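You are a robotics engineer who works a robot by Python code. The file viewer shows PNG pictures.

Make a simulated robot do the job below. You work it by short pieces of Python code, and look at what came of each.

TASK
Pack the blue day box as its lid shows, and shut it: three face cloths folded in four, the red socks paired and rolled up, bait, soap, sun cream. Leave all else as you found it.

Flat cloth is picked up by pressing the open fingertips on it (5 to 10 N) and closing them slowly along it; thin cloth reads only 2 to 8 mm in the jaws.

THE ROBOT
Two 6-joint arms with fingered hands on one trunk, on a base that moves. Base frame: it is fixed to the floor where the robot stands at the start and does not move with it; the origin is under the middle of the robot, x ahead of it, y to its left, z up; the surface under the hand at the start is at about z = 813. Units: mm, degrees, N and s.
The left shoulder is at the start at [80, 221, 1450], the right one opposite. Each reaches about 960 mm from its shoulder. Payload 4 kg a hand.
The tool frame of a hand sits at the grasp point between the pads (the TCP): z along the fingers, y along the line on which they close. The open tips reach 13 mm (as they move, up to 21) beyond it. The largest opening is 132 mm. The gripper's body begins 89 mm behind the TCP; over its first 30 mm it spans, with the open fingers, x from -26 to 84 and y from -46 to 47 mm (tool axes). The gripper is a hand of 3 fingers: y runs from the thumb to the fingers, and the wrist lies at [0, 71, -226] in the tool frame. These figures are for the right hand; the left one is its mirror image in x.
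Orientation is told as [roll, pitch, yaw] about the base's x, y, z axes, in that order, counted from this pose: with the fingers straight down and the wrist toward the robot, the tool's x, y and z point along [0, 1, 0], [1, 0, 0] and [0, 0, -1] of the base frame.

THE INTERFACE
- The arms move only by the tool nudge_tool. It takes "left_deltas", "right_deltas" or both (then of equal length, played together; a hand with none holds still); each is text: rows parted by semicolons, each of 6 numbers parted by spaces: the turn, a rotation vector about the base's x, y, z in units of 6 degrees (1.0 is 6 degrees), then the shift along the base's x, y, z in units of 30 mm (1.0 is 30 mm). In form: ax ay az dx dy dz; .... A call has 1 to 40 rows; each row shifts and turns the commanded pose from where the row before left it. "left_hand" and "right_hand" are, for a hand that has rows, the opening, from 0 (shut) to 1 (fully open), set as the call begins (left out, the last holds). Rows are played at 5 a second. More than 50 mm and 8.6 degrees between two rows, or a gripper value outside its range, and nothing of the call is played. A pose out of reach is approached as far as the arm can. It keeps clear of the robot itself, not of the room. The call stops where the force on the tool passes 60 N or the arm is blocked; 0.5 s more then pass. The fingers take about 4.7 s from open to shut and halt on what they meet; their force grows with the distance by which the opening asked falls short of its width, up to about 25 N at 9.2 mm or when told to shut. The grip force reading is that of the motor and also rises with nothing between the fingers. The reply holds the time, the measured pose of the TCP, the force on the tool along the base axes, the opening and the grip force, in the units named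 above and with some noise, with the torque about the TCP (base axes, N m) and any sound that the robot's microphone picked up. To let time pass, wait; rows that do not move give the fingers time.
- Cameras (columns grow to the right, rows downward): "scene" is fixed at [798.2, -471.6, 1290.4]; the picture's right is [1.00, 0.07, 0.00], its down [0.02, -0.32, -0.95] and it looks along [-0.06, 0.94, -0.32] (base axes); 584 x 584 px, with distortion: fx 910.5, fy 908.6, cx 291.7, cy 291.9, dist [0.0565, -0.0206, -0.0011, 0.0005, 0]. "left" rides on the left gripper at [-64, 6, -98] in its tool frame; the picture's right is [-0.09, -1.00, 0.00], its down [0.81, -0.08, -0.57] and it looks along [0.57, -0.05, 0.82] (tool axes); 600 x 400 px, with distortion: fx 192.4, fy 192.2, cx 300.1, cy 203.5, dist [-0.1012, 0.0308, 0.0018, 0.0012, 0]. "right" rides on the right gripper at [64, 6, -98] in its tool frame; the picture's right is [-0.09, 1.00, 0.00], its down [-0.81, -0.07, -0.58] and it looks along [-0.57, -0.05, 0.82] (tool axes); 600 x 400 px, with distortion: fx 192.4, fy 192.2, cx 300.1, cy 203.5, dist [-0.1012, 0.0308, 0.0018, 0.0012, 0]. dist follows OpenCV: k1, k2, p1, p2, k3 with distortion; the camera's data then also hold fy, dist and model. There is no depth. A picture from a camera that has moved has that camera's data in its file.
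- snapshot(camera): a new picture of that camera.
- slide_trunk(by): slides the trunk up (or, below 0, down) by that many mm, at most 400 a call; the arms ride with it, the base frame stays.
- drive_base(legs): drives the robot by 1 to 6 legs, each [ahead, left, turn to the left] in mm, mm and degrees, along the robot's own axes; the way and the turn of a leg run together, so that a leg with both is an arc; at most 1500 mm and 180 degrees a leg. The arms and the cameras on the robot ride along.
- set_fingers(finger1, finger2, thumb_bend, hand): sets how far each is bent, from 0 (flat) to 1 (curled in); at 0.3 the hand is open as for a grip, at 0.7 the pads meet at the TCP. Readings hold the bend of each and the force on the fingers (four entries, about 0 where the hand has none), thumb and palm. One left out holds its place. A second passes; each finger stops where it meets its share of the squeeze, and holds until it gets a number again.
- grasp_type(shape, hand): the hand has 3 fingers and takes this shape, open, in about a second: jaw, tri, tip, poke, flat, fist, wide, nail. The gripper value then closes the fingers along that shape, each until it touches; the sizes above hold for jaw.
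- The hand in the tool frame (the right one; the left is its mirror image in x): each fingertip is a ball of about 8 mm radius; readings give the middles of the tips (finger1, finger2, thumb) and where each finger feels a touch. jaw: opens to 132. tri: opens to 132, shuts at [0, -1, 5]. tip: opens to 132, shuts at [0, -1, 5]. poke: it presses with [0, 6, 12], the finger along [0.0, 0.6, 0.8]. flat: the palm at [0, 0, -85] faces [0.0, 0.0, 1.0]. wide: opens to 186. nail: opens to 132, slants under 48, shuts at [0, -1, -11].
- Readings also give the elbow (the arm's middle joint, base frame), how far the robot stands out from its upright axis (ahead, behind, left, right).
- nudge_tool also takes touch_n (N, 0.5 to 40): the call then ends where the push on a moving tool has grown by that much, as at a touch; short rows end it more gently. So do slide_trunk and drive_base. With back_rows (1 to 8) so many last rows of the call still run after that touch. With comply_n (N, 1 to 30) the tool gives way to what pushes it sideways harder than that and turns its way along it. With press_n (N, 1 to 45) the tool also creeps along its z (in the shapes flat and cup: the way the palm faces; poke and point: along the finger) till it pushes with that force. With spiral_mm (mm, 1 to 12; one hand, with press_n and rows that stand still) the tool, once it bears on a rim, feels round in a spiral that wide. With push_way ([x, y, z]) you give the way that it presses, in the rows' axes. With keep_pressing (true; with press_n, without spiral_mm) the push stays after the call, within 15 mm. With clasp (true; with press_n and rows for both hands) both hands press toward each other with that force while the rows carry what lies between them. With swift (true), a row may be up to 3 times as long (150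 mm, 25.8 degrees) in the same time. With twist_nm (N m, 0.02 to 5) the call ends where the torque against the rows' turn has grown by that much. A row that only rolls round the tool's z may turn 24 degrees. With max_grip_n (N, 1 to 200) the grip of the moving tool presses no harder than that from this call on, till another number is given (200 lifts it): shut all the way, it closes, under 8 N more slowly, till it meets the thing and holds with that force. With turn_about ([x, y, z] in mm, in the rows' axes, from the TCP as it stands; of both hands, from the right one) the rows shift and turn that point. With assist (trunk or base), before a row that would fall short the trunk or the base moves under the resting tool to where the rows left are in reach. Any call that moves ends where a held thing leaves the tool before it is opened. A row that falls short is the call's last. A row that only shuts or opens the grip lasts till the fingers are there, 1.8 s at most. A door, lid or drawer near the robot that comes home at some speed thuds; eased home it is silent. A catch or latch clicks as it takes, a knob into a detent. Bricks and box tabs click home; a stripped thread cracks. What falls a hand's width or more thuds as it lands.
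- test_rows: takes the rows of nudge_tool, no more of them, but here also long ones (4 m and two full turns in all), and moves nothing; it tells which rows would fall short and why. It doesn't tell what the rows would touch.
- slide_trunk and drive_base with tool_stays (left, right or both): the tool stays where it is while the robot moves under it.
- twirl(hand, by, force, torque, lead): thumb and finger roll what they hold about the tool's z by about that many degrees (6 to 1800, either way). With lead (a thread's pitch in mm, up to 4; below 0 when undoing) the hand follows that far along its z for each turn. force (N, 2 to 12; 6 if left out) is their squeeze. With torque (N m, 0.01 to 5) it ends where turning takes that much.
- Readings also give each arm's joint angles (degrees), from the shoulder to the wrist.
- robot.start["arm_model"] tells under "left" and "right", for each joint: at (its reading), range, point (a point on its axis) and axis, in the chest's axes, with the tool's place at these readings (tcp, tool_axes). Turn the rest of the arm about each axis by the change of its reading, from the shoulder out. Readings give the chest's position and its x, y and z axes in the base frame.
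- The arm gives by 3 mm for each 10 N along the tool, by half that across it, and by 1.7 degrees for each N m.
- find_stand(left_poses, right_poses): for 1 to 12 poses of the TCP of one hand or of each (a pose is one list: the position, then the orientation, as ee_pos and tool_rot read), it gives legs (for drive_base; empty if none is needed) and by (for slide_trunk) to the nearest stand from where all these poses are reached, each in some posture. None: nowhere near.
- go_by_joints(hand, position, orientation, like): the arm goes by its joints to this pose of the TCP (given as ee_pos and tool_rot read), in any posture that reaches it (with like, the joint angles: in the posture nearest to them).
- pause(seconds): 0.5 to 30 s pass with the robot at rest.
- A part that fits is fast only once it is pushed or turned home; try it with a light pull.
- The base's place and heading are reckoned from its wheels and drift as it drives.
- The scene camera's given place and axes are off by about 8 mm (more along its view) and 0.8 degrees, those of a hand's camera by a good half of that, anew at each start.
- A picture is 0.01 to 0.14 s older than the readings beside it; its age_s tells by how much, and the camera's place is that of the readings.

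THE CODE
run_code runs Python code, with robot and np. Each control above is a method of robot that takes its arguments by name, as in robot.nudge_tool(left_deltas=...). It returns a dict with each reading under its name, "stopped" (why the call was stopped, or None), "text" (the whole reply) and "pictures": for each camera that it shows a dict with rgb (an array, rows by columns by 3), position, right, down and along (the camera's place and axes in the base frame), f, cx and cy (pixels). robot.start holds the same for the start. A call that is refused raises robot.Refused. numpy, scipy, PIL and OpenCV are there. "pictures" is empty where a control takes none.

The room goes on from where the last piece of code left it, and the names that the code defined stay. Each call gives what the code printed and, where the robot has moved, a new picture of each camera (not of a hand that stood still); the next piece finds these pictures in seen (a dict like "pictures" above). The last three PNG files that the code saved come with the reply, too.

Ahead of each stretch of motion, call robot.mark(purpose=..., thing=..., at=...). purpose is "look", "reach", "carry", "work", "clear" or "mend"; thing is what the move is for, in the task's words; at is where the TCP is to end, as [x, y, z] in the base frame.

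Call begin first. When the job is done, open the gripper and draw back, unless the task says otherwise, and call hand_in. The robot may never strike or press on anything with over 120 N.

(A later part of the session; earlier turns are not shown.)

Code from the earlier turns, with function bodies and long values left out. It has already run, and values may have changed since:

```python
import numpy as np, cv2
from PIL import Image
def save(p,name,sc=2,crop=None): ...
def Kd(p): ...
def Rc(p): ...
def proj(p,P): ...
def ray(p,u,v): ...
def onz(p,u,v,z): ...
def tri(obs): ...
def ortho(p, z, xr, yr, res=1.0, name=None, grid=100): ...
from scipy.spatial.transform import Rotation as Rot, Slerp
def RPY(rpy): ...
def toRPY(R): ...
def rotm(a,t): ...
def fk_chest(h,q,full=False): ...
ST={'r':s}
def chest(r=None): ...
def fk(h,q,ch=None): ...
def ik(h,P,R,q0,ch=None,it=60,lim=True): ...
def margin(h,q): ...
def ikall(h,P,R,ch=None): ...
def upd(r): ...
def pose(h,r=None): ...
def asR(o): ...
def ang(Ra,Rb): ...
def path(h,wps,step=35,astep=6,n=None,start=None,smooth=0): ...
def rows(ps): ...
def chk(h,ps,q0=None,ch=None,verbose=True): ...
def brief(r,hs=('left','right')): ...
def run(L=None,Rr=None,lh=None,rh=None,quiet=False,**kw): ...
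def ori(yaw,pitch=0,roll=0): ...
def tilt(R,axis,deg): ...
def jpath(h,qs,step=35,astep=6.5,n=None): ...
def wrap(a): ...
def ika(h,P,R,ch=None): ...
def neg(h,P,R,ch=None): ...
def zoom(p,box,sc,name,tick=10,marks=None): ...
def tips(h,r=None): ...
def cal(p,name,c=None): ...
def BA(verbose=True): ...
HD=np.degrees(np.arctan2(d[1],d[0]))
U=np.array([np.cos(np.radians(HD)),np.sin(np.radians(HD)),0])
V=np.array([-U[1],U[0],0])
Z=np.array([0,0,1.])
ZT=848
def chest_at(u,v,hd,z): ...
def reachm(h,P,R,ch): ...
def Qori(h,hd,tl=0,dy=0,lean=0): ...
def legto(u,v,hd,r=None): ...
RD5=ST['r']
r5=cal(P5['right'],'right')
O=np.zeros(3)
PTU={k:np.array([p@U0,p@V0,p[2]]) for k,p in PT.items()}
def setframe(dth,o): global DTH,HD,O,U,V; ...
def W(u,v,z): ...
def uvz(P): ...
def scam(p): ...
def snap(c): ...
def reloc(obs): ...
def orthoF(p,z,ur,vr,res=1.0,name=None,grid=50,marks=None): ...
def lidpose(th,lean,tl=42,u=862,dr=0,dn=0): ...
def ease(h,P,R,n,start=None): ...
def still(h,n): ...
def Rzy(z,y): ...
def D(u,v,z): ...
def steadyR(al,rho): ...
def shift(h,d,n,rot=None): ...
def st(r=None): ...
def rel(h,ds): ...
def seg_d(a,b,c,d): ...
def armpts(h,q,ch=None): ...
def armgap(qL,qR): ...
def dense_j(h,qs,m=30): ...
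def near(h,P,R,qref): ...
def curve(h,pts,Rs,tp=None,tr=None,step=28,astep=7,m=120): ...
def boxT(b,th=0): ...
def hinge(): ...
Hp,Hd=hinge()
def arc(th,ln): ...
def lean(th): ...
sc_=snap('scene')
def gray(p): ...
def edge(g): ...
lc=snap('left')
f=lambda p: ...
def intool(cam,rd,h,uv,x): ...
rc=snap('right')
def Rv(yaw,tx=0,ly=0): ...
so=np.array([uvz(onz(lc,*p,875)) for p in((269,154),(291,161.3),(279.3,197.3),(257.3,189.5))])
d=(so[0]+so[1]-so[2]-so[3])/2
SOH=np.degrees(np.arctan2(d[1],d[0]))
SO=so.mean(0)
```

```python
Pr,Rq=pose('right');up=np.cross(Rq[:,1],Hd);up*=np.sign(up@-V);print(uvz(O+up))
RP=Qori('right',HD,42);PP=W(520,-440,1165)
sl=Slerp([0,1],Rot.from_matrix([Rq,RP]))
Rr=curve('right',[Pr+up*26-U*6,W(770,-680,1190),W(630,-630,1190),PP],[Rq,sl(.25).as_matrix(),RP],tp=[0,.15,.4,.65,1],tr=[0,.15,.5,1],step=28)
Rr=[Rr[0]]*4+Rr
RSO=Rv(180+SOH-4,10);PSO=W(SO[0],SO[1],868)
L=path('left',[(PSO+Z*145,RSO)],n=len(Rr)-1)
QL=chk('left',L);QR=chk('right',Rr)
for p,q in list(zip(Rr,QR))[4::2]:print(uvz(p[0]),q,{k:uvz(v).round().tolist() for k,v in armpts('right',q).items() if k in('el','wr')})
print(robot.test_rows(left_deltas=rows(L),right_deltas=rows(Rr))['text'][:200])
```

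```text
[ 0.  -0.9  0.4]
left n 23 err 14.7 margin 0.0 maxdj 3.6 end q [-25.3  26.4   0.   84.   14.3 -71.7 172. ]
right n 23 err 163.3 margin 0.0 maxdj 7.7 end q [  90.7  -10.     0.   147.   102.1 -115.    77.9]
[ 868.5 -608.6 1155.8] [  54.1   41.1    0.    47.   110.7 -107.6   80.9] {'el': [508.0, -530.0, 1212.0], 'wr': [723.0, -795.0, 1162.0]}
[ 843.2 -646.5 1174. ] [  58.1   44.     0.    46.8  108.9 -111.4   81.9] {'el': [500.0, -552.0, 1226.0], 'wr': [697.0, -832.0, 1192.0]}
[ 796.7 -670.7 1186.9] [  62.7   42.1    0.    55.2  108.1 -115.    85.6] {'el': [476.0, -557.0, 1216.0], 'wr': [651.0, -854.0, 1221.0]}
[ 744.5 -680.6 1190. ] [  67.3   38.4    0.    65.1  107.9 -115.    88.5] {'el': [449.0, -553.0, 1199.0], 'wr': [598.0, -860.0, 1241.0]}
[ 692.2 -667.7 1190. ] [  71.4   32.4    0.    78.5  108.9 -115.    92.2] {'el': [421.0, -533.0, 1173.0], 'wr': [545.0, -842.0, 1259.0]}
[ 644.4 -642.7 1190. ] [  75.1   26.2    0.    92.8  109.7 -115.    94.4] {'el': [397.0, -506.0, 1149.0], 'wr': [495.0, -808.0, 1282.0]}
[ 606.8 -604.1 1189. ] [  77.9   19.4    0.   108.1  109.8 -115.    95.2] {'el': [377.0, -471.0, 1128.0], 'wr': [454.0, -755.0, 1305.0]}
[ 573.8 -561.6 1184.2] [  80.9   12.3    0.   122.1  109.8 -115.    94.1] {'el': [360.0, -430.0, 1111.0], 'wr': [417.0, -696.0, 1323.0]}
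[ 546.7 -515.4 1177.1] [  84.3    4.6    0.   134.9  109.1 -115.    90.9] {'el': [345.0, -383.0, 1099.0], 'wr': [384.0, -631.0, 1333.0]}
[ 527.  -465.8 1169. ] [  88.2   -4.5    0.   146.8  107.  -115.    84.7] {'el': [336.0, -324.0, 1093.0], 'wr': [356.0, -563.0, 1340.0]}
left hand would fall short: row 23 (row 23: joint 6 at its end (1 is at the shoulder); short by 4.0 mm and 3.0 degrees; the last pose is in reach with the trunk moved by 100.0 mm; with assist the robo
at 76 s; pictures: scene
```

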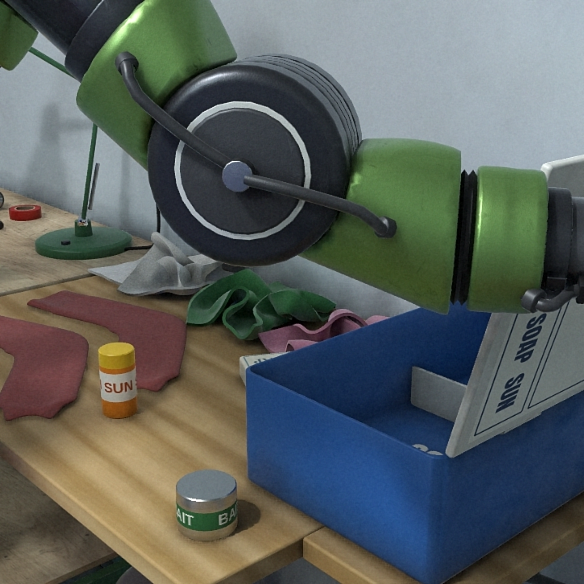

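```python
RP=Qori('right',HD-50,42);PP=W(560,-625,1050);qP=neg('right',PP,RP);print(qP)
sl=Slerp([0,1],Rot.from_matrix([Rq,RP]))
Rr=curve('right',[Pr+up*26-U*8-Z*4,W(760,-690,1135),W(640,-685,1090),PP],[Rq,RP],tp=[0,.15,.45,.72,1],tr=[0,.12,1],step=26)
Rr=[Rr[0]]*3+Rr
RSO=Rv(180+SOH-6,12);PSO=W(SO[0],SO[1],868)
L=path('left',[(PSO+Z*125,rotm(Z,-4)@RSO)],n=len(Rr)-1)
QL=chk('left',L);QR=chk('right',Rr)
for p,q in list(zip(Rr,QR))[3::2]:print(uvz(p[0]),q,uvz(p[0]+p[1]@[0,-45,-45]).round(),uvz(p[0]+p[1]@[84,0,-100]).round())
print(robot.test_rows(left_deltas=rows(L),right_deltas=rows(Rr))['text'][:200])
```

```text
[ 75.7 -17.2   0.  133.4  52.2 -92.7  65.7]
left n 19 err 0.0 margin 4.7 maxdj 4.0 end q [-23.9  26.9   0.   79.5  21.  -70.3 167.3]
right n 19 err 0.0 margin 6.1 maxdj 10.9 end q [ 75.9 -17.    0.  133.4  52.3 -93.   65.8]
[ 868.5 -608.6 1155.8] [  54.1   41.1    0.    47.   110.7 -107.6   80.9] [ 841. -623. 1212.] [ 870. -729. 1206.]
[ 850.5 -640.9 1160.6] [  57.5   39.8    0.    54.4  105.9 -106.1   83.5] [ 825. -647. 1219.] [ 846. -755. 1223.]
[ 809.6 -666.2 1150.4] [  61.8   34.1    0.    68.6   98.7 -105.    86.5] [ 788. -661. 1210.] [ 798. -769. 1230.]
[ 766.9 -687.2 1137.3] [  66.    29.3    0.    79.3   92.1 -105.5   87.1] [ 749. -672. 1197.] [ 751. -777. 1231.]
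[ 721.5 -697.3 1121.8] [  69.8   23.3    0.    90.4   85.4 -106.3   86.4] [ 709. -673. 1179.] [ 704. -771. 1228.]
[ 675.2 -695.6 1105. ] [  73.4   16.6    0.   100.6   79.9 -107.3   84.4] [ 668. -664. 1160.] [ 657. -755. 1220.]
[ 632.5 -680.7 1086.2] [  75.9    7.6    0.   112.4   72.2 -106.4   80.4] [ 632. -641. 1136.] [ 617. -721. 1209.]
[ 594.4 -655.7 1067.3] [  76.8   -3.8    0.   124.2   62.3 -102.1   73.9] [ 602. -609. 1110.] [ 584. -674. 1196.]
[ 560. -625. 1050.] [ 75.9 -17.    0.  133.4  52.3 -93.   65.8] [ 575. -573. 1083.] [ 557. -622. 1181.]
every row is in reach
left fingertips at the last pose, as now bent (base frame): [[606.0, 514.0, 987.0], [610.0, 491.0, 992.0], [757.0, 529.0, 990.0]]
right fingertips at the last pose, as now bent (
at 76 s; pictures: scene
```

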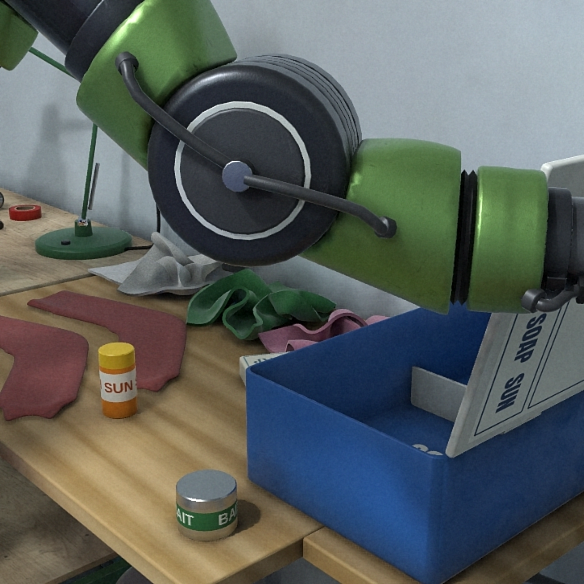

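```python
robot.mark(purpose="clear",thing="lid handle of the blue day box",at=list(PP.round()))
r=run(Rr=still('right',2),rh=0.17);print(r['right_fingertips'],r['right_finger forces'])
r=upd(robot.grasp_type(shape='jaw',hand='left'))
robot.mark(purpose="reach",thing="soap",at=list(PSO.round()))
r=run(L[:1]+L[3:],Rr[:1]+Rr[3:],lh=0.68)
r=upd(robot.slide_trunk(by=-45));brief(r);print(uvz(tips('left')))
```

```text
t 79.4 stopped: None
right pos [1036.2, 220.0, 1156.8] rot [36.4, 67.3, -46.9] F [-1.8, -4.2, 0.0] gap 21.5 grip 0.0 q [54.5, 39.7, 0.0, 49.6, 111.6, -107.2, 81.7]
[[12.5, 18.4, 5.8], [-11.4, 19.0, 4.8], [-0.5, -19.6, 4.1]] [0.1, 0.0, 0.0, 0.1, 0.4, 0.0]
Traceback (most recent call last):
  File "code66", line 6, in <module>
    r=run(L[:1]+L[3:],Rr[:1]+Rr[3:],lh=0.68)
  File "code4", line 47, in run
    r=upd(robot.nudge_tool(**kw))
          ~~~~~~~~~~~~~~~~^^^^^^
Refused: row 1 steps farther than a row can; nothing moved
at 80 s; pictures: scene, right
```

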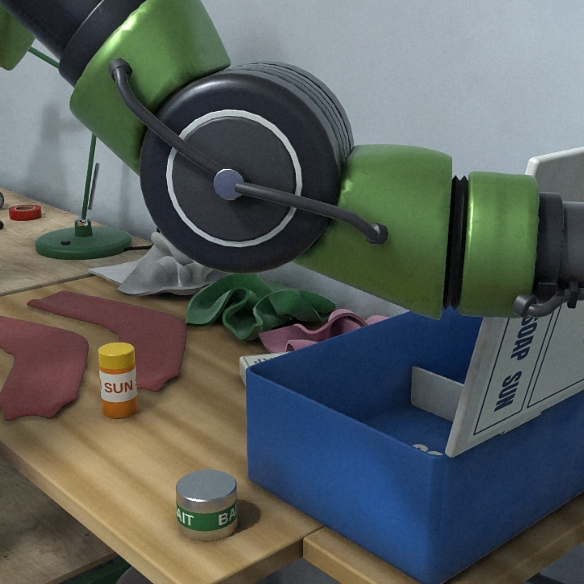

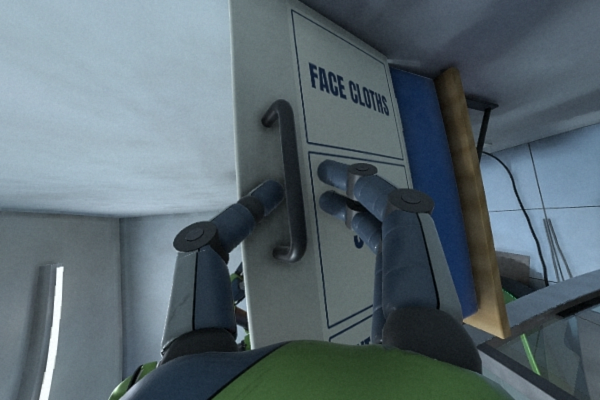

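```python
Pr,Rq=pose('right')
Rr=curve('right',[Pr+up*26-U*8-Z*4,W(760,-690,1135),W(640,-685,1090),PP],[Rq,RP],tp=[0,.15,.45,.72,1],tr=[0,.12,1],step=26)
Rr=[Rr[0],((Rr[0][0]+Rr[1][0])/2,Rr[0][1])]+Rr[1:]
L=path('left',[(PSO+Z*125,rotm(Z,-4)@RSO)],n=len(Rr)-1)
r=run(L,Rr,lh=0.68)
r=upd(robot.slide_trunk(by=-45));brief(r);print(uvz(tips('left')))
```

```text
t 84.5 stopped: None
left pos [682.8, 516.4, 992.1] rot [11.9, -0.3, -169.8] F [-0.6, 0.8, 2.1] gap 90.5 grip 0.0 q [-24.2, 26.5, 0.0, 80.3, 20.4, -70.7, 167.9]
right pos [840.8, -18.1, 1049.9] rot [41.7, 0.2, -92.7] F [1.1, 1.8, 1.4] gap 21.2 grip 0.0 q [76.9, -16.6, 0.0, 133.2, 53.0, -93.9, 65.7]
t 85.5 stopped: None
left pos [682.7, 516.6, 948.2] rot [11.9, -0.2, -169.9] F [-0.2, 1.1, 2.7] gap 90.5 grip 0.0 q [-24.3, 26.5, 0.0, 80.6, 20.3, -70.8, 167.9]
right pos [840.8, -16.9, 1006.0] rot [41.7, 0.2, -92.7] F [1.2, 1.2, 1.2] gap 21.2 grip 0.0 q [76.8, -16.6, 0.0, 133.3, 52.9, -93.9, 65.9]
[[ 809.4 -106.   939.4]
 [ 796.7 -125.8  945.5]
 [ 887.9 -178.4  944. ]]
at 86 s; pictures: scene, right, left
```

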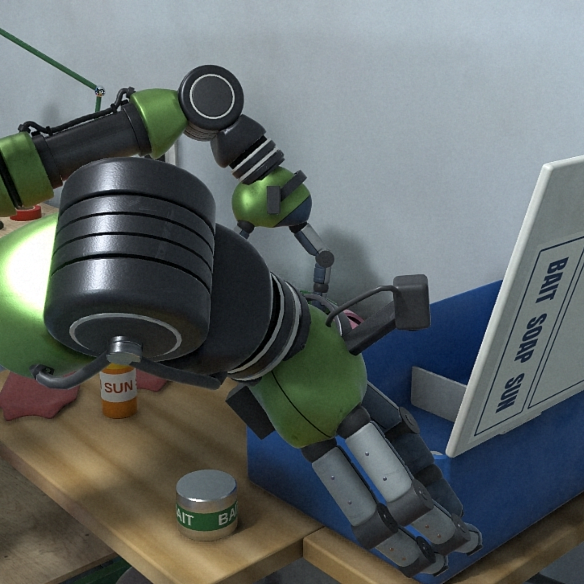

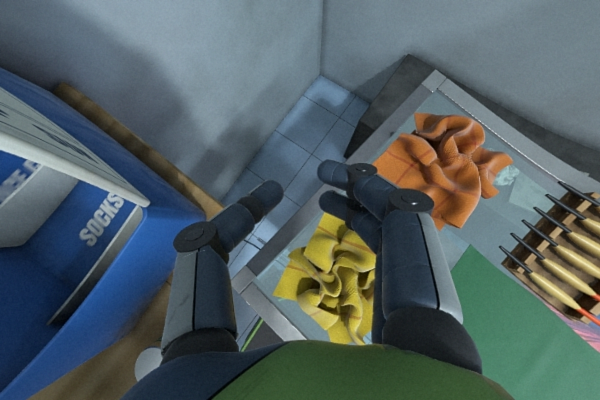

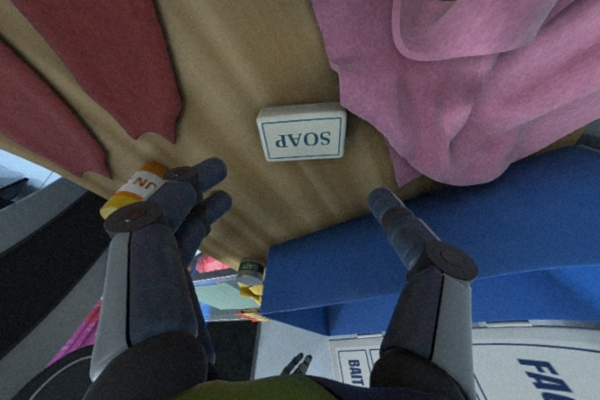

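```python
lc=snap('left');so=np.array([uvz(onz(lc,*p,875)) for p in((256.5,118),(346.5,111),(343,158),(267,163))]);print(so,so.mean(0))
for tx in(12,8,5):
    print(tx,neg('left',PSO,Rv(180+SOH-5,tx)),neg('left',W(715,-425,872),Rv(90,tx)),round(reachm('left',W(715,-425,872),Rv(90,tx),chest())),neg('left',W(715,-425,1010),Rv(90,tx)))
```

```text
[[ 824.3 -112.   875. ]
 [ 889.1 -145.1  875. ]
 [ 868.9 -184.5  875. ]
 [ 803.5 -151.7  875. ]] [ 846.4 -148.3  875. ]
12 [-24.5  25.1   0.   68.8  19.5 -56.8 168.2] None -18 [-49.8  51.1   0.   46.9  35.2 -75.5 139. ]
8 [-26.1  24.6   0.   70.   14.6 -56.5 169.8] None -7 [-50.8  48.5   0.   52.3  32.1 -75.3 139.5]
5 [-27.3  24.3   0.   70.7  11.  -56.2 170.9] [-51.6  55.8   0.   14.6  39.9 -48.2 118.8] 0 [-51.6  46.7   0.   55.8  29.7 -74.9 139.6]
at 86 s; pictures: none, as the robot has not moved
```

```python
RSO=Rv(180+SOH-8.5,1);PSO=W(845.5,-147.5,868.5)
L=ease('left',PSO,RSO,7);chk('left',L)
r=run(L)
r=run(still('left',3),lh=0,max_grip_n=8);print(r['left_finger forces'],r['left_fingertips'],uvz(pose('left')[0]))
```

```text
left n 7 err 0.0 margin 4.1 maxdj 3.0 end q [-28.7  24.2   0.   71.2   8.9 -56.3 167.9]
t 87.7 stopped: None
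left pos [683.1, 515.4, 867.4] rot [1.1, 0.1, -168.6] F [0.1, 0.9, 2.6] gap 90.5 grip 0.1 q [-28.9, 23.5, 0.0, 72.4, 8.8, -56.5, 168.1]
t 89.6 stopped: None
left pos [683.1, 515.5, 867.2] rot [1.1, 0.1, -168.6] F [0.1, 0.8, 2.3] gap 71.0 grip 8.2 q [-28.9, 23.5, 0.0, 72.4, 8.8, -56.5, 168.1]
[3.8, 4.4, 0.1, 0.1, 8.0, 0.0] [[-12.1, 44.7, 4.7], [12.3, 41.3, 5.2], [-0.2, -45.4, 4.5]] [ 845.1 -147.2  867.2]
at 90 s; pictures: scene, left
```

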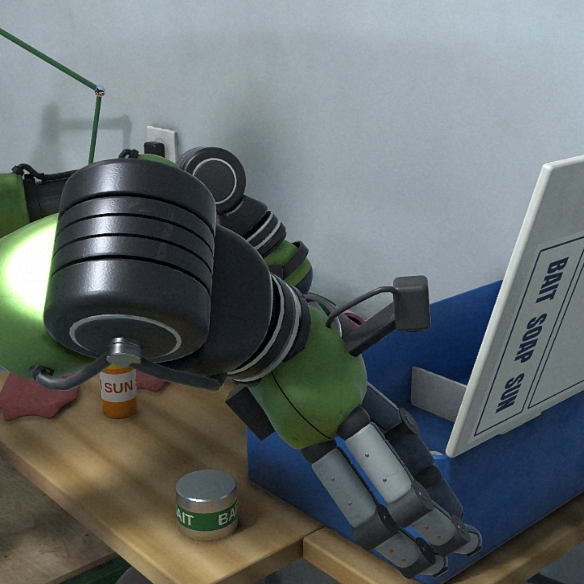

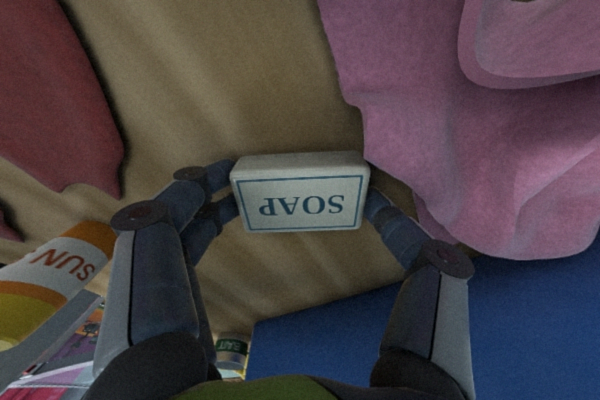

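```python
RB=Rv(85,0);PB=W(714.5,-425,872)
P,R=pose('left')
L=curve('left',[P+Z*60+D(-8,0,0),W(790,-230,1005),W(735,-350,1012),PB+Z*128],[R,RB],tr=[0,.1,1],step=30);chk('left',L)
robot.mark(purpose="carry",thing="soap",at=list(PB.round()))
r=run(L);lc=snap('left');print(uvz(pose('left')[0]))
mk=[W(u,v,z) for u,v,z in[(681,-306,965),(681,-523,965),(749,-306,899),(749,-523,899),(749,-415,899),(681,-415,965),(714.5,-425,851)]]
zoom(lc,(0,0,600,400),2.2,'a.png',1000,proj(lc,mk))
```

```text
left n 14 err 0.0 margin 3.5 maxdj 8.0 end q [-52.6  44.7   0.   58.3  28.6 -74.5 133.8]
t 93.2 stopped: None
left pos [798.3, 230.6, 1000.0] rot [0.3, 0.0, 132.2] F [-0.2, 1.3, -0.1] gap 71.0 grip 7.6 q [-52.9, 44.3, 0.0, 59.3, 28.3, -75.0, 134.4]
[ 714.1 -425.2 1000. ]
at 93 s; pictures: scene, left, a.png
```

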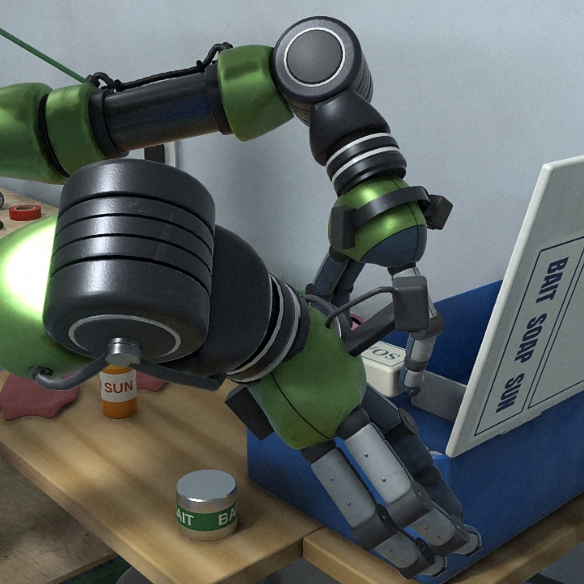

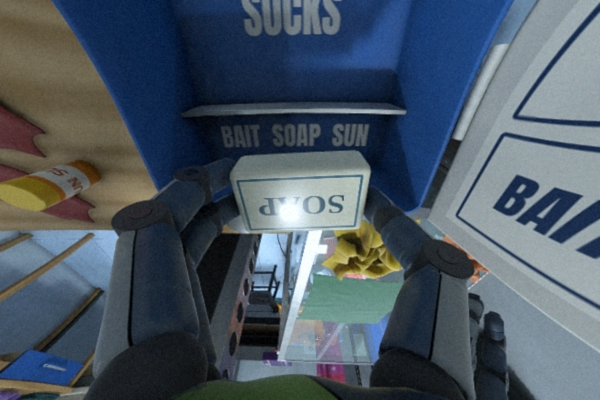

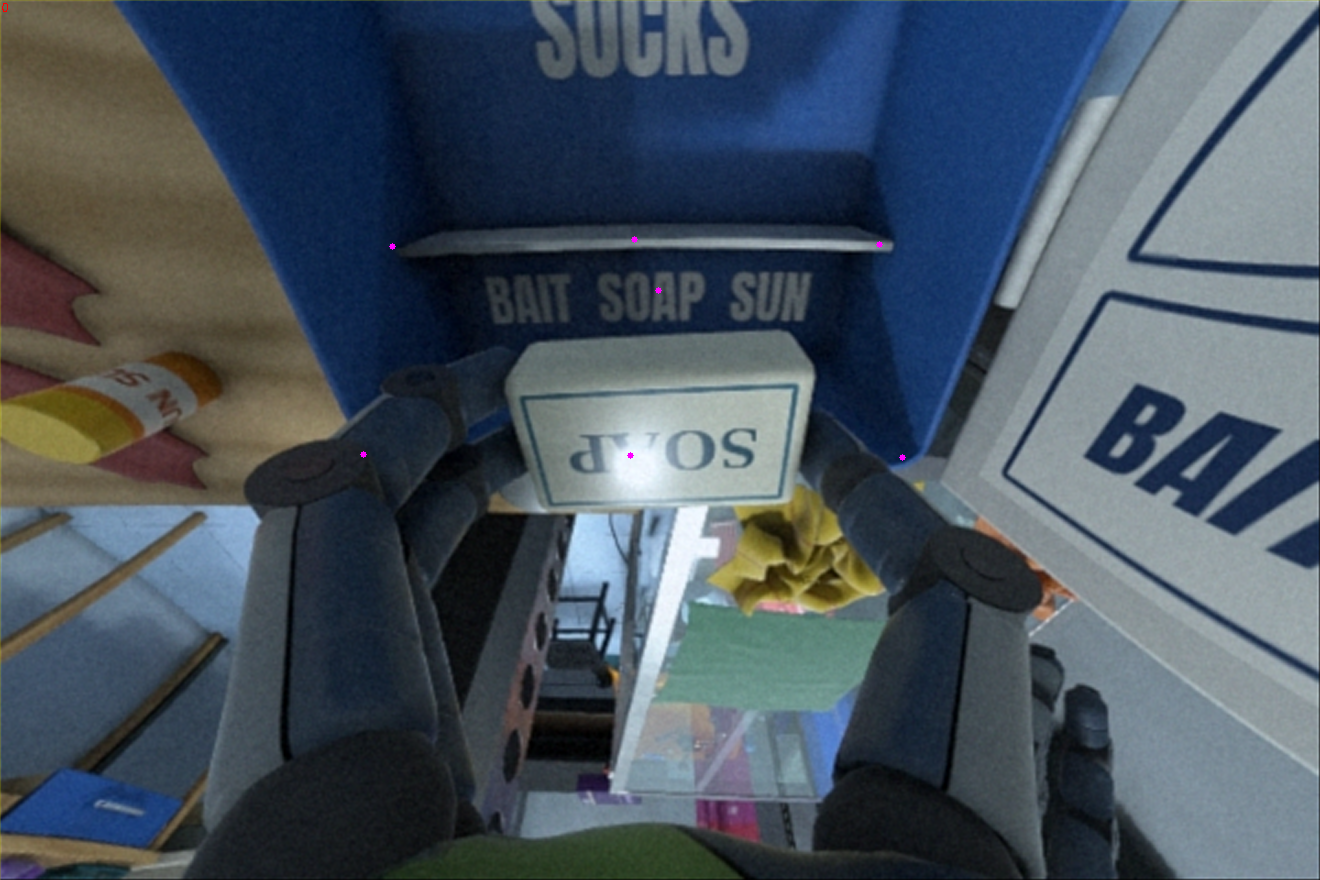

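```python
PB=W(712.5,-428,871.5);P,R=pose('left');F0=np.array(ST['r']['left_force'])
L=[(P,R)]+[(np.r_[PB[:2],z],R) for z in(980,950,922,900,885,876,871.5)]
chk('left',L)
r=run(L);print(np.array(r['left_force'])-F0,r['left_finger forces'],uvz(pose('left')[0]))
```

```text
left n 7 err 0.0 margin 26.0 maxdj 5.7 end q [-52.8  49.2   0.   28.   35.6 -52.6 118.9]
t 95.1 stopped: None
left pos [799.7, 227.6, 871.4] rot [0.1, 0.1, 132.3] F [0.1, 1.1, 0.0] gap 71.0 grip 7.9 q [-53.2, 47.6, 0.0, 31.4, 34.5, -53.6, 120.5]
[ 0.3 -0.2  0.1] [3.6, 4.2, 0.1, 0.1, 7.9, 0.0] [ 712.9 -428.3  871.4]
at 95 s; pictures: scene, left
```

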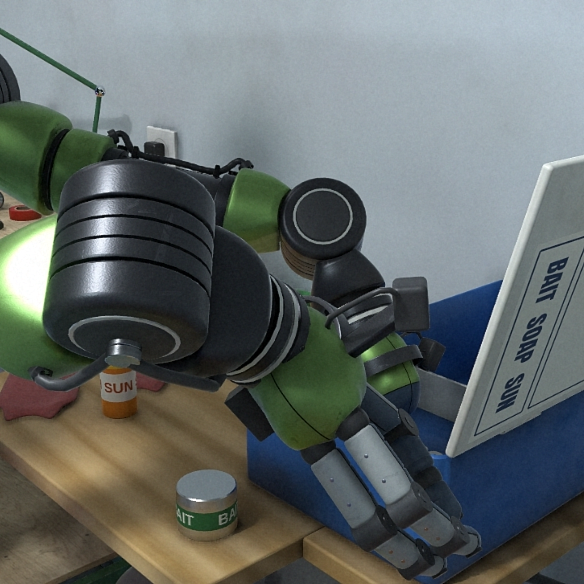

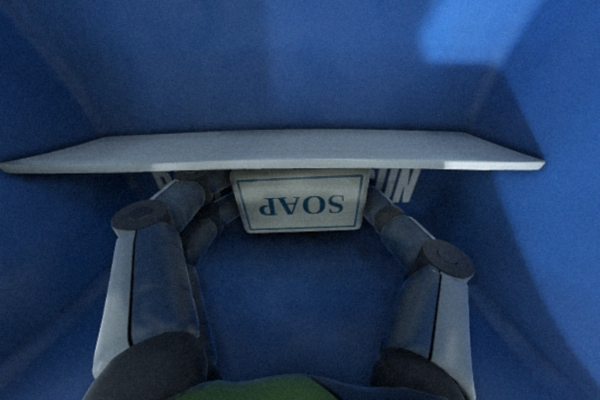

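```python
robot.mark(purpose="clear",thing="soap",at=list((PB+Z*120).round()))
r=run(still('left',2),lh=0.63,quiet=True)
P,R=pose('left')
RJ=Rv(52,0,8);PJ=W(599.5,-345.3,887)+RJ[:,2]*0-np.r_[RJ[:2,2]*5,0]
L=curve('left',[P+Z*60,P+Z*118+D(-4,8,0),W(640,-365,1000),PJ+Z*70,PJ],[R,R,RJ,RJ],tr=[0,.15,.32,.8,1],step=32);Q=chk('left',L)
print([uvz(p[0]).round().tolist() for p in L])
robot.mark(purpose="reach",thing="bait",at=list(PJ.round()))
r=run(L,lh=0.56);print(uvz(tips('left')))
```

```text
left n 12 err 0.0 margin 17.1 maxdj 11.0 end q [-57.8  25.7   0.   73.3  30.7 -89.  108.8]
[[713.0, -428.0, 872.0], [713.0, -428.0, 902.0], [713.0, -428.0, 931.0], [712.0, -426.0, 961.0], [710.0, -421.0, 988.0], [695.0, -408.0, 995.0], [673.0, -390.0, 998.0], [649.0, -371.0, 1000.0], [625.0, -357.0, 994.0], [605.0, -348.0, 974.0], [599.0, -346.0, 947.0], [599.0, -346.0, 917.0], [599.0, -346.0, 887.0]]
t 99.3 stopped: None
left pos [661.8, 199.9, 887.1] rot [0.0, -8.2, 99.3] F [0.1, 1.0, 0.0] gap 75.5 grip 0.0 q [-58.3, 25.6, 0.0, 73.8, 30.3, -89.0, 109.4]
[[ 636.8 -317.1  887.7]
 [ 616.9 -302.9  888.4]
 [ 571.4 -380.9  877.4]]
at 99 s; pictures: scene, left
```

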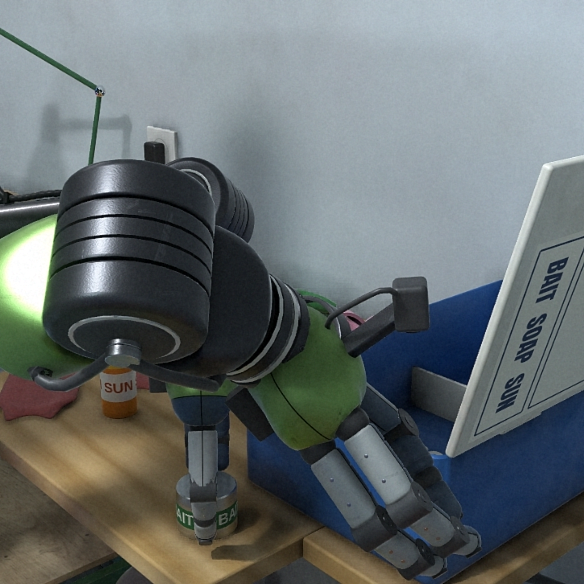

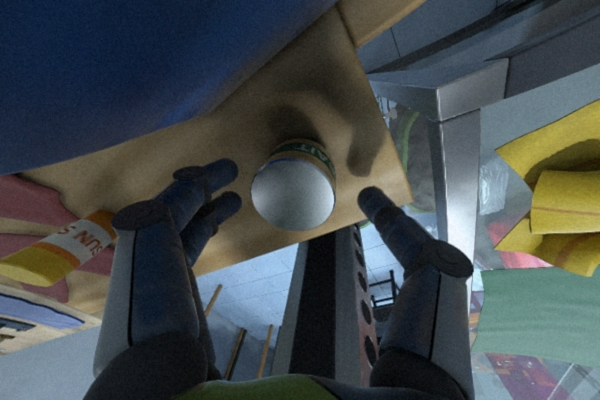

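```python
r=run(shift('left',-Z*2,3),lh=0,max_grip_n=9);print(r['left_finger forces'],r['left_fingertips'],r.get('left_touch'))
P,R=pose('left');GJ=P[2]-ZT
RB=Rv(90,0,8);PB=W(712.5,-363,851+GJ+9)
L=curve('left',[P+Z*70,W(630,-352,1020),W(690,-362,1025),np.r_[PB[:2],1010]],[R,RB],tr=[0,.15,1],step=30);chk('left',L)
robot.mark(purpose="carry",thing="bait",at=list(PB.round()))
r=run(L);lc=snap('left');print(uvz(pose('left')[0]))
orthoF(lc,878,(660,780),(-540,-290),0.25,'a.png',10)
```

```text
t 102.1 stopped: None
left pos [661.7, 200.1, 885.5] rot [0.0, -8.1, 99.3] F [-0.3, 0.6, 1.4] gap 45.5 grip 8.8 q [-58.2, 25.5, 0.0, 73.6, 30.3, -88.8, 109.2]
[4.4, 4.6, 0.0, 0.0, 9.1, 0.0] [[-12.1, 31.9, 5.6], [12.2, 31.2, 4.2], [0.2, -31.6, 3.5]] [[-10.3, 26.9, 4.9], [9.8, 24.9, 4.3], [0.5, -24.7, 4.5]]
left n 8 err 0.0 margin 17.8 maxdj 6.7 end q [-51.3  39.9   0.   69.9  21.  -85.2 141. ]
t 104.3 stopped: None
left pos [751.3, 272.6, 1008.8] rot [-0.3, -8.2, 137.3] F [-0.2, 0.8, 0.5] gap 45.5 grip 8.9 q [-51.7, 39.4, 0.0, 71.0, 20.3, -85.5, 141.4]
[ 713.1 -362.2 1008.8]
at 104 s; pictures: scene, left, a.png
```

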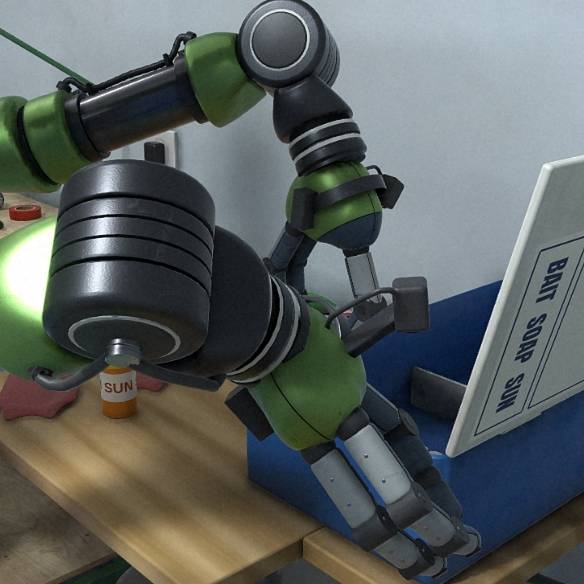

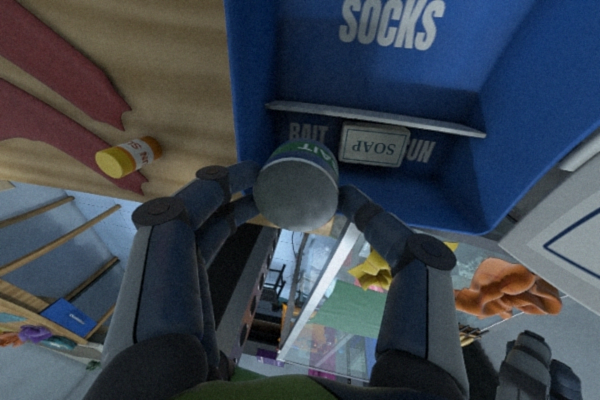

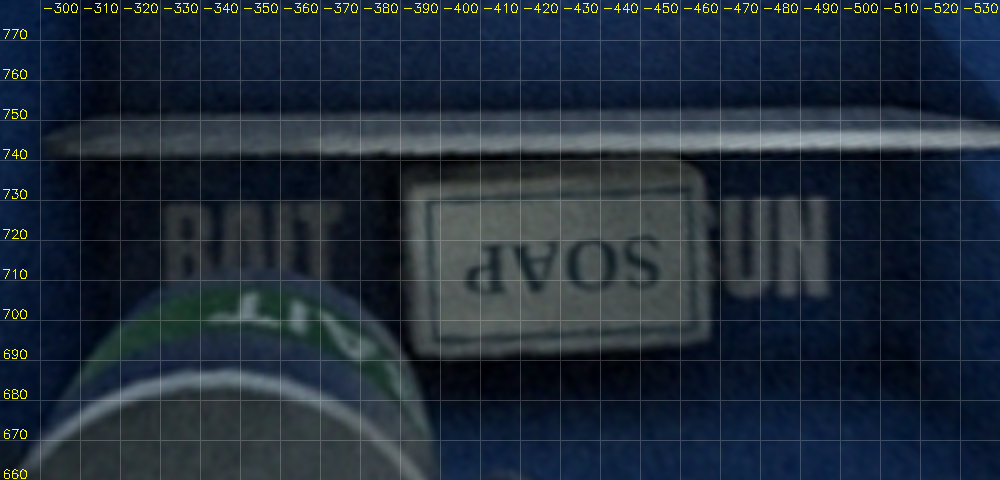

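```python
PB=W(712.5,-361,895.5);P,R=pose('left');F0=np.array(ST['r']['left_force'])
L=[(P,R)]+[(np.r_[PB[:2],z],R) for z in(992,965,938,917,904,897,895.5)]
r=run(L);print(np.array(r['left_force'])-F0,r['left_finger forces'],uvz(pose('left')[0]))
SU=(uvz(onz(lc,112,160,926)));print(SU)
for ly in(-10,-13):
  print(neg('left',W(712.5,-492,921),Rv(90,0,ly)),reachm('left',W(712.5,-492,921),Rv(90,0,ly),chest()),neg('left',W(663,-102,918),Rv(105,0,ly)),neg('left',W(670,-200,1060),Rv(100,0,ly)))
```

```text
t 106.3 stopped: None
left pos [751.2, 272.1, 898.2] rot [-0.1, -7.8, 137.1] F [-0.1, -1.3, 6.7] gap 45.5 grip 8.9 q [-51.6, 37.3, 0.0, 56.1, 22.2, -69.5, 134.8]
[ 0.1 -2.1  6.2] [5.9, 7.4, 0.1, 0.0, 16.8, 0.1] [ 712.6 -362.5  898.2]
[ 673.2 -113.3  926. ]
[-54.6  51.7   0.   28.7  42.  -45.8 120.9] 7.52757714082486 [-23.6  -3.8   0.  113.1  39.8 -78.2 128.4] [-35.5  13.6   0.  117.9  34.6 -92.3 146.5]
[-54.   48.6   0.   33.7  44.7 -46.1 119.6] 12.676300641662124 [-22.1  -4.9   0.  113.3  43.1 -76.5 126.1] [-34.4  12.1   0.  118.8  37.1 -89.8 145.5]
at 106 s; pictures: scene, left
```

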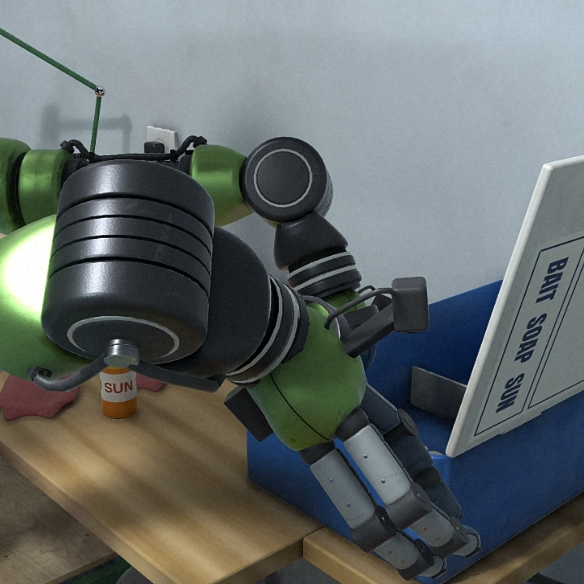

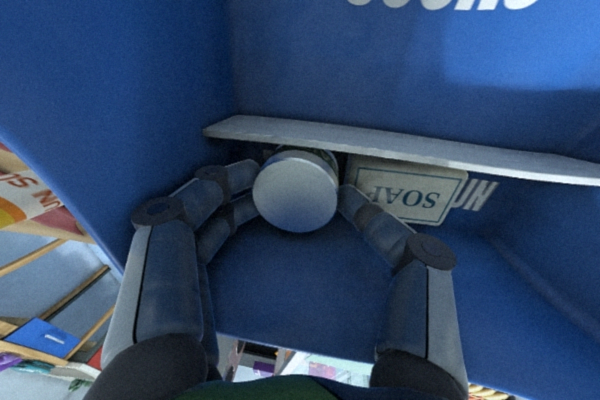

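```python
robot.mark(purpose="clear",thing="bait",at=list((PB+Z*120).round()))
r=run(shift('left',Z*3.5,2),lh=0.43,quiet=True)
P,R=pose('left');lc=snap('left');save(lc,'a.png',1.5)
RU=Rv(105,0,-15);PU=W(663,-102,917)-np.r_[RU[:2,2]*5,0]
L=curve('left',[P+Z*55,P+Z*105+D(0,6,0),W(690,-250,1025),PU+Z*75+D(0,-8,0),PU],[R,R,RU,RU],tr=[0,.12,.25,.8,1],step=34);Q=chk('left',L)
print([uvz(p[0]).round().tolist() for p in L])
robot.mark(purpose="reach",thing="sun cream",at=list(PU.round()))
r=run(L,lh=0.45);print(uvz(tips('left')))
```

```text
left n 14 err 0.0 margin 24.5 maxdj 9.7 end q [-21.   -5.9   0.  113.5  45.5 -75.5 124.2]
[[713.0, -363.0, 898.0], [713.0, -363.0, 930.0], [713.0, -363.0, 962.0], [713.0, -360.0, 994.0], [710.0, -339.0, 1014.0], [703.0, -308.0, 1020.0], [696.0, -278.0, 1024.0], [689.0, -247.0, 1025.0], [683.0, -215.0, 1023.0], [677.0, -184.0, 1019.0], [671.0, -154.0, 1013.0], [665.0, -124.0, 1004.0], [663.0, -106.0, 980.0], [663.0, -102.0, 949.0], [663.0, -101.0, 917.0]]
t 111.8 stopped: None
left pos [523.0, 413.4, 917.4] rot [-0.1, 15.1, 152.2] F [0.7, 1.7, 2.3] gap 59.8 grip 0.0 q [-21.4, -6.6, 0.0, 114.4, 45.1, -75.3, 124.5]
[[ 663.   -61.9  902.6]
 [ 641.2  -67.6  902.2]
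 [ 672.5 -135.5  923.5]]
at 112 s; pictures: scene, left, a.png
```

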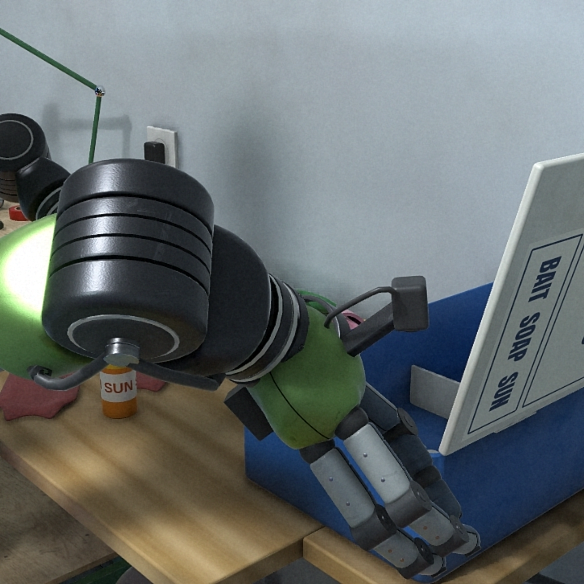

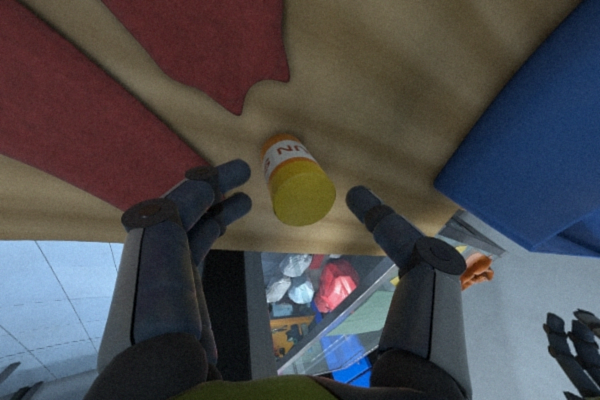

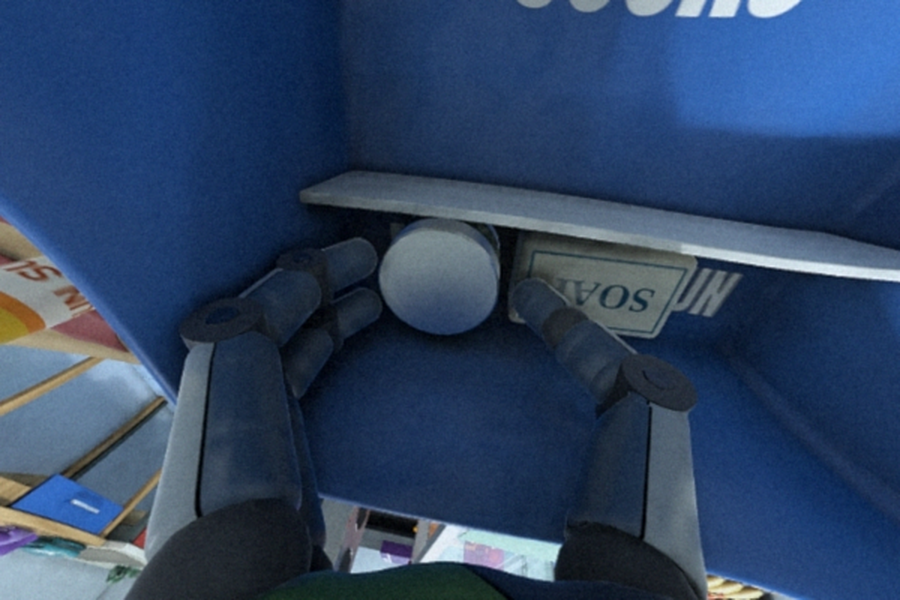

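```python
r=run(shift('left',-Z*3-V*2,3),lh=0,max_grip_n=8);print(r['left_finger forces'],r['left_fingertips'],r.get('left_touch'))
P,R=pose('left');GS=P[2]-ZT
RB=Rv(90,0,-15);PB=W(712,-480,851+GS+2)
L=curve('left',[P+Z*50,W(672,-190,1035),W(700,-340,1060),W(710,-440,1060),np.r_[PB[:2],1040]],[R,RB],tr=[0,.1,1],step=34);chk('left',L)
robot.mark(purpose="carry",thing="sun cream",at=list(PB.round()))
r=run(L);lc=snap('left');print(uvz(pose('left')[0]))
a=orthoF(lc,878,(660,780),(-560,-290),0.25,None,10);b=orthoF(lc,965,(660,780),(-560,-290),0.25,None,10);Image.fromarray(np.r_[a,b]).save('a.png')
```

```text
t 112.9 stopped: None
left pos [525.4, 412.2, 915.0] rot [-0.1, 15.1, 152.2] F [0.5, 1.5, 2.7] gap 33.2 grip 0.1 q [-21.8, -6.4, 0.0, 113.9, 45.0, -74.8, 124.5]
[1.5, 0.3, 0.1, 0.0, 2.0, 0.0] [[-11.5, 24.6, 5.9], [12.0, 25.2, 5.4], [0.4, -25.4, 4.0]] [[-9.1, 19.8, 6.8], None, [0.0, -17.5, 3.1]]
left n 14 err 0.0 margin 25.5 maxdj 9.7 end q [-53.1  43.9   0.   61.9  36.2 -63.5 136.3]
t 116.4 stopped: None
left pos [836.7, 191.4, 1040.0] rot [0.1, 14.8, 137.4] F [-0.1, 2.0, 0.7] gap 30.8 grip 8.2 q [-53.6, 43.3, 0.0, 63.5, 35.3, -64.1, 137.4]
[ 711.4 -480.  1040. ]
at 116 s; pictures: scene, left, a.png
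```

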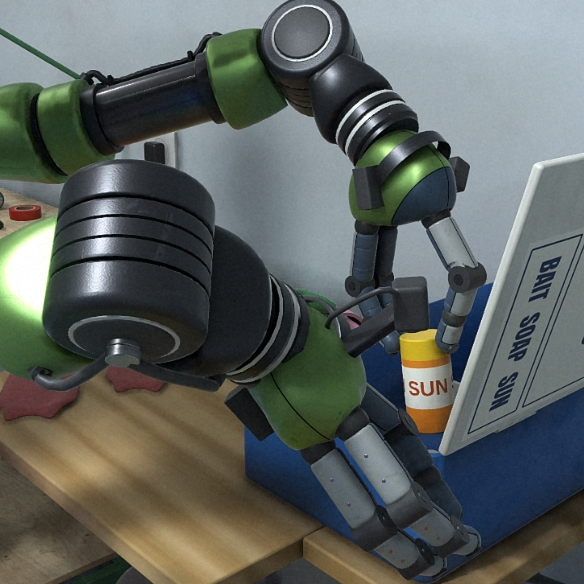

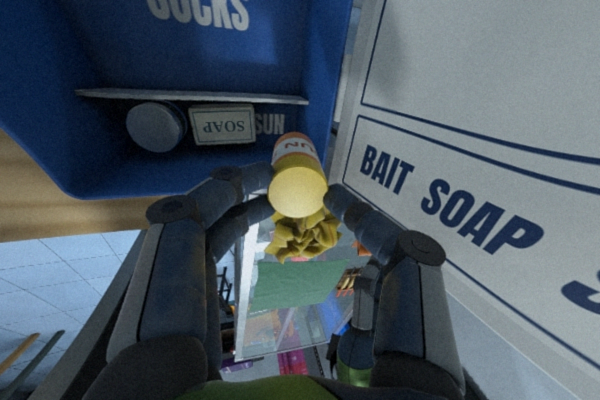

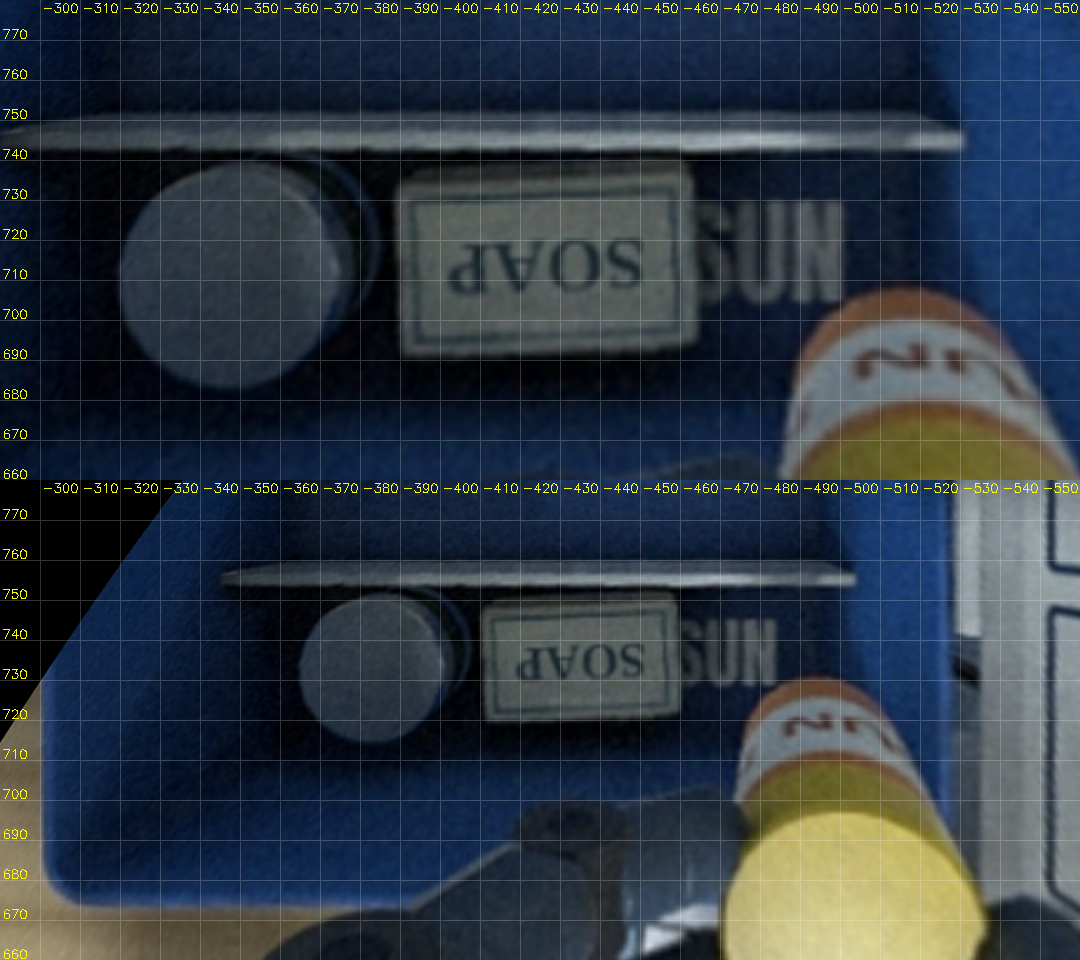

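```python
P,R=pose('left');F0=np.array(ST['r']['left_force'])
RB=Rv(90,0,-9);PB=W(712.5,-479.5,921.5)
L=[(P,R),(np.r_[PB[:2],1022],Rv(90,0,-12))]+[(np.r_[PB[:2],z],RB) for z in(998,972,950,936,927,922.5,921)]
chk('left',L)
r=run(L);print(np.array(r['left_force'])-F0,r['left_finger forces'],uvz(pose('left')[0]))
```

```text
left n 8 err 0.0 margin 33.9 maxdj 5.9 end q [-54.3  48.3   0.   35.9  38.8 -49.4 124.7]
t 118.5 stopped: None
left pos [840.2, 192.3, 928.2] rot [-0.2, 10.2, 137.4] F [-0.5, 2.6, 14.0] gap 31.2 grip 8.3 q [-54.5, 47.4, 0.0, 38.7, 38.6, -49.8, 125.6]
[-0.4  0.6 13.3] [5.7, 2.8, 0.1, 0.1, 14.7, 0.0] [ 714.5 -482.   928.2]
at 119 s; pictures: scene, left
```

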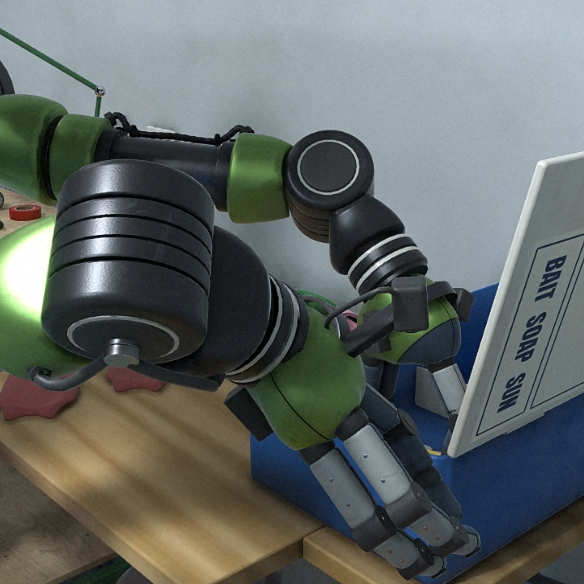

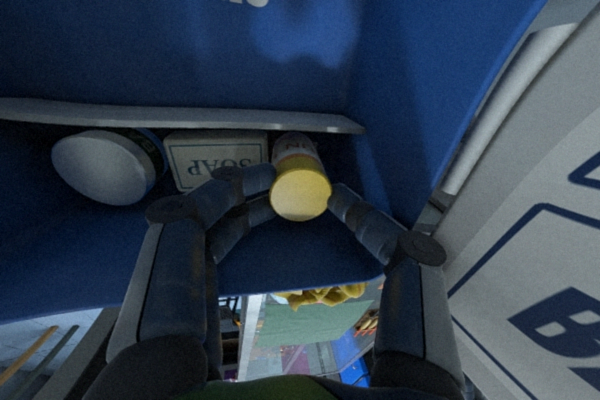

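```python
robot.mark(purpose="clear",thing="sun cream",at=list(W(712,-440,1040).round()))
r=run(shift('left',Z*5+V*3,2),lh=0.31,quiet=True);print(r['left_force'],r['left_finger forces'])
lc=snap('left');save(lc,'a.png',1.5)
P,R=pose('left')
r=run(rel('left',[(0,1,12),(0,3,30),(0,10,58),(0,22,88),(0,45,112)]))
```

```text
[0.9, 1.0, 1.3] [0.1, 0.0, 0.0, 0.0, 0.0, 0.0]
t 122.3 stopped: None
left pos [800.9, 226.0, 1038.5] rot [-0.1, 9.1, 137.4] F [0.3, 1.2, 1.0] gap 40.8 grip 0.0 q [-51.8, 39.8, 0.0, 71.6, 31.3, -73.0, 140.0]
at 122 s; pictures: scene, left, a.png
```

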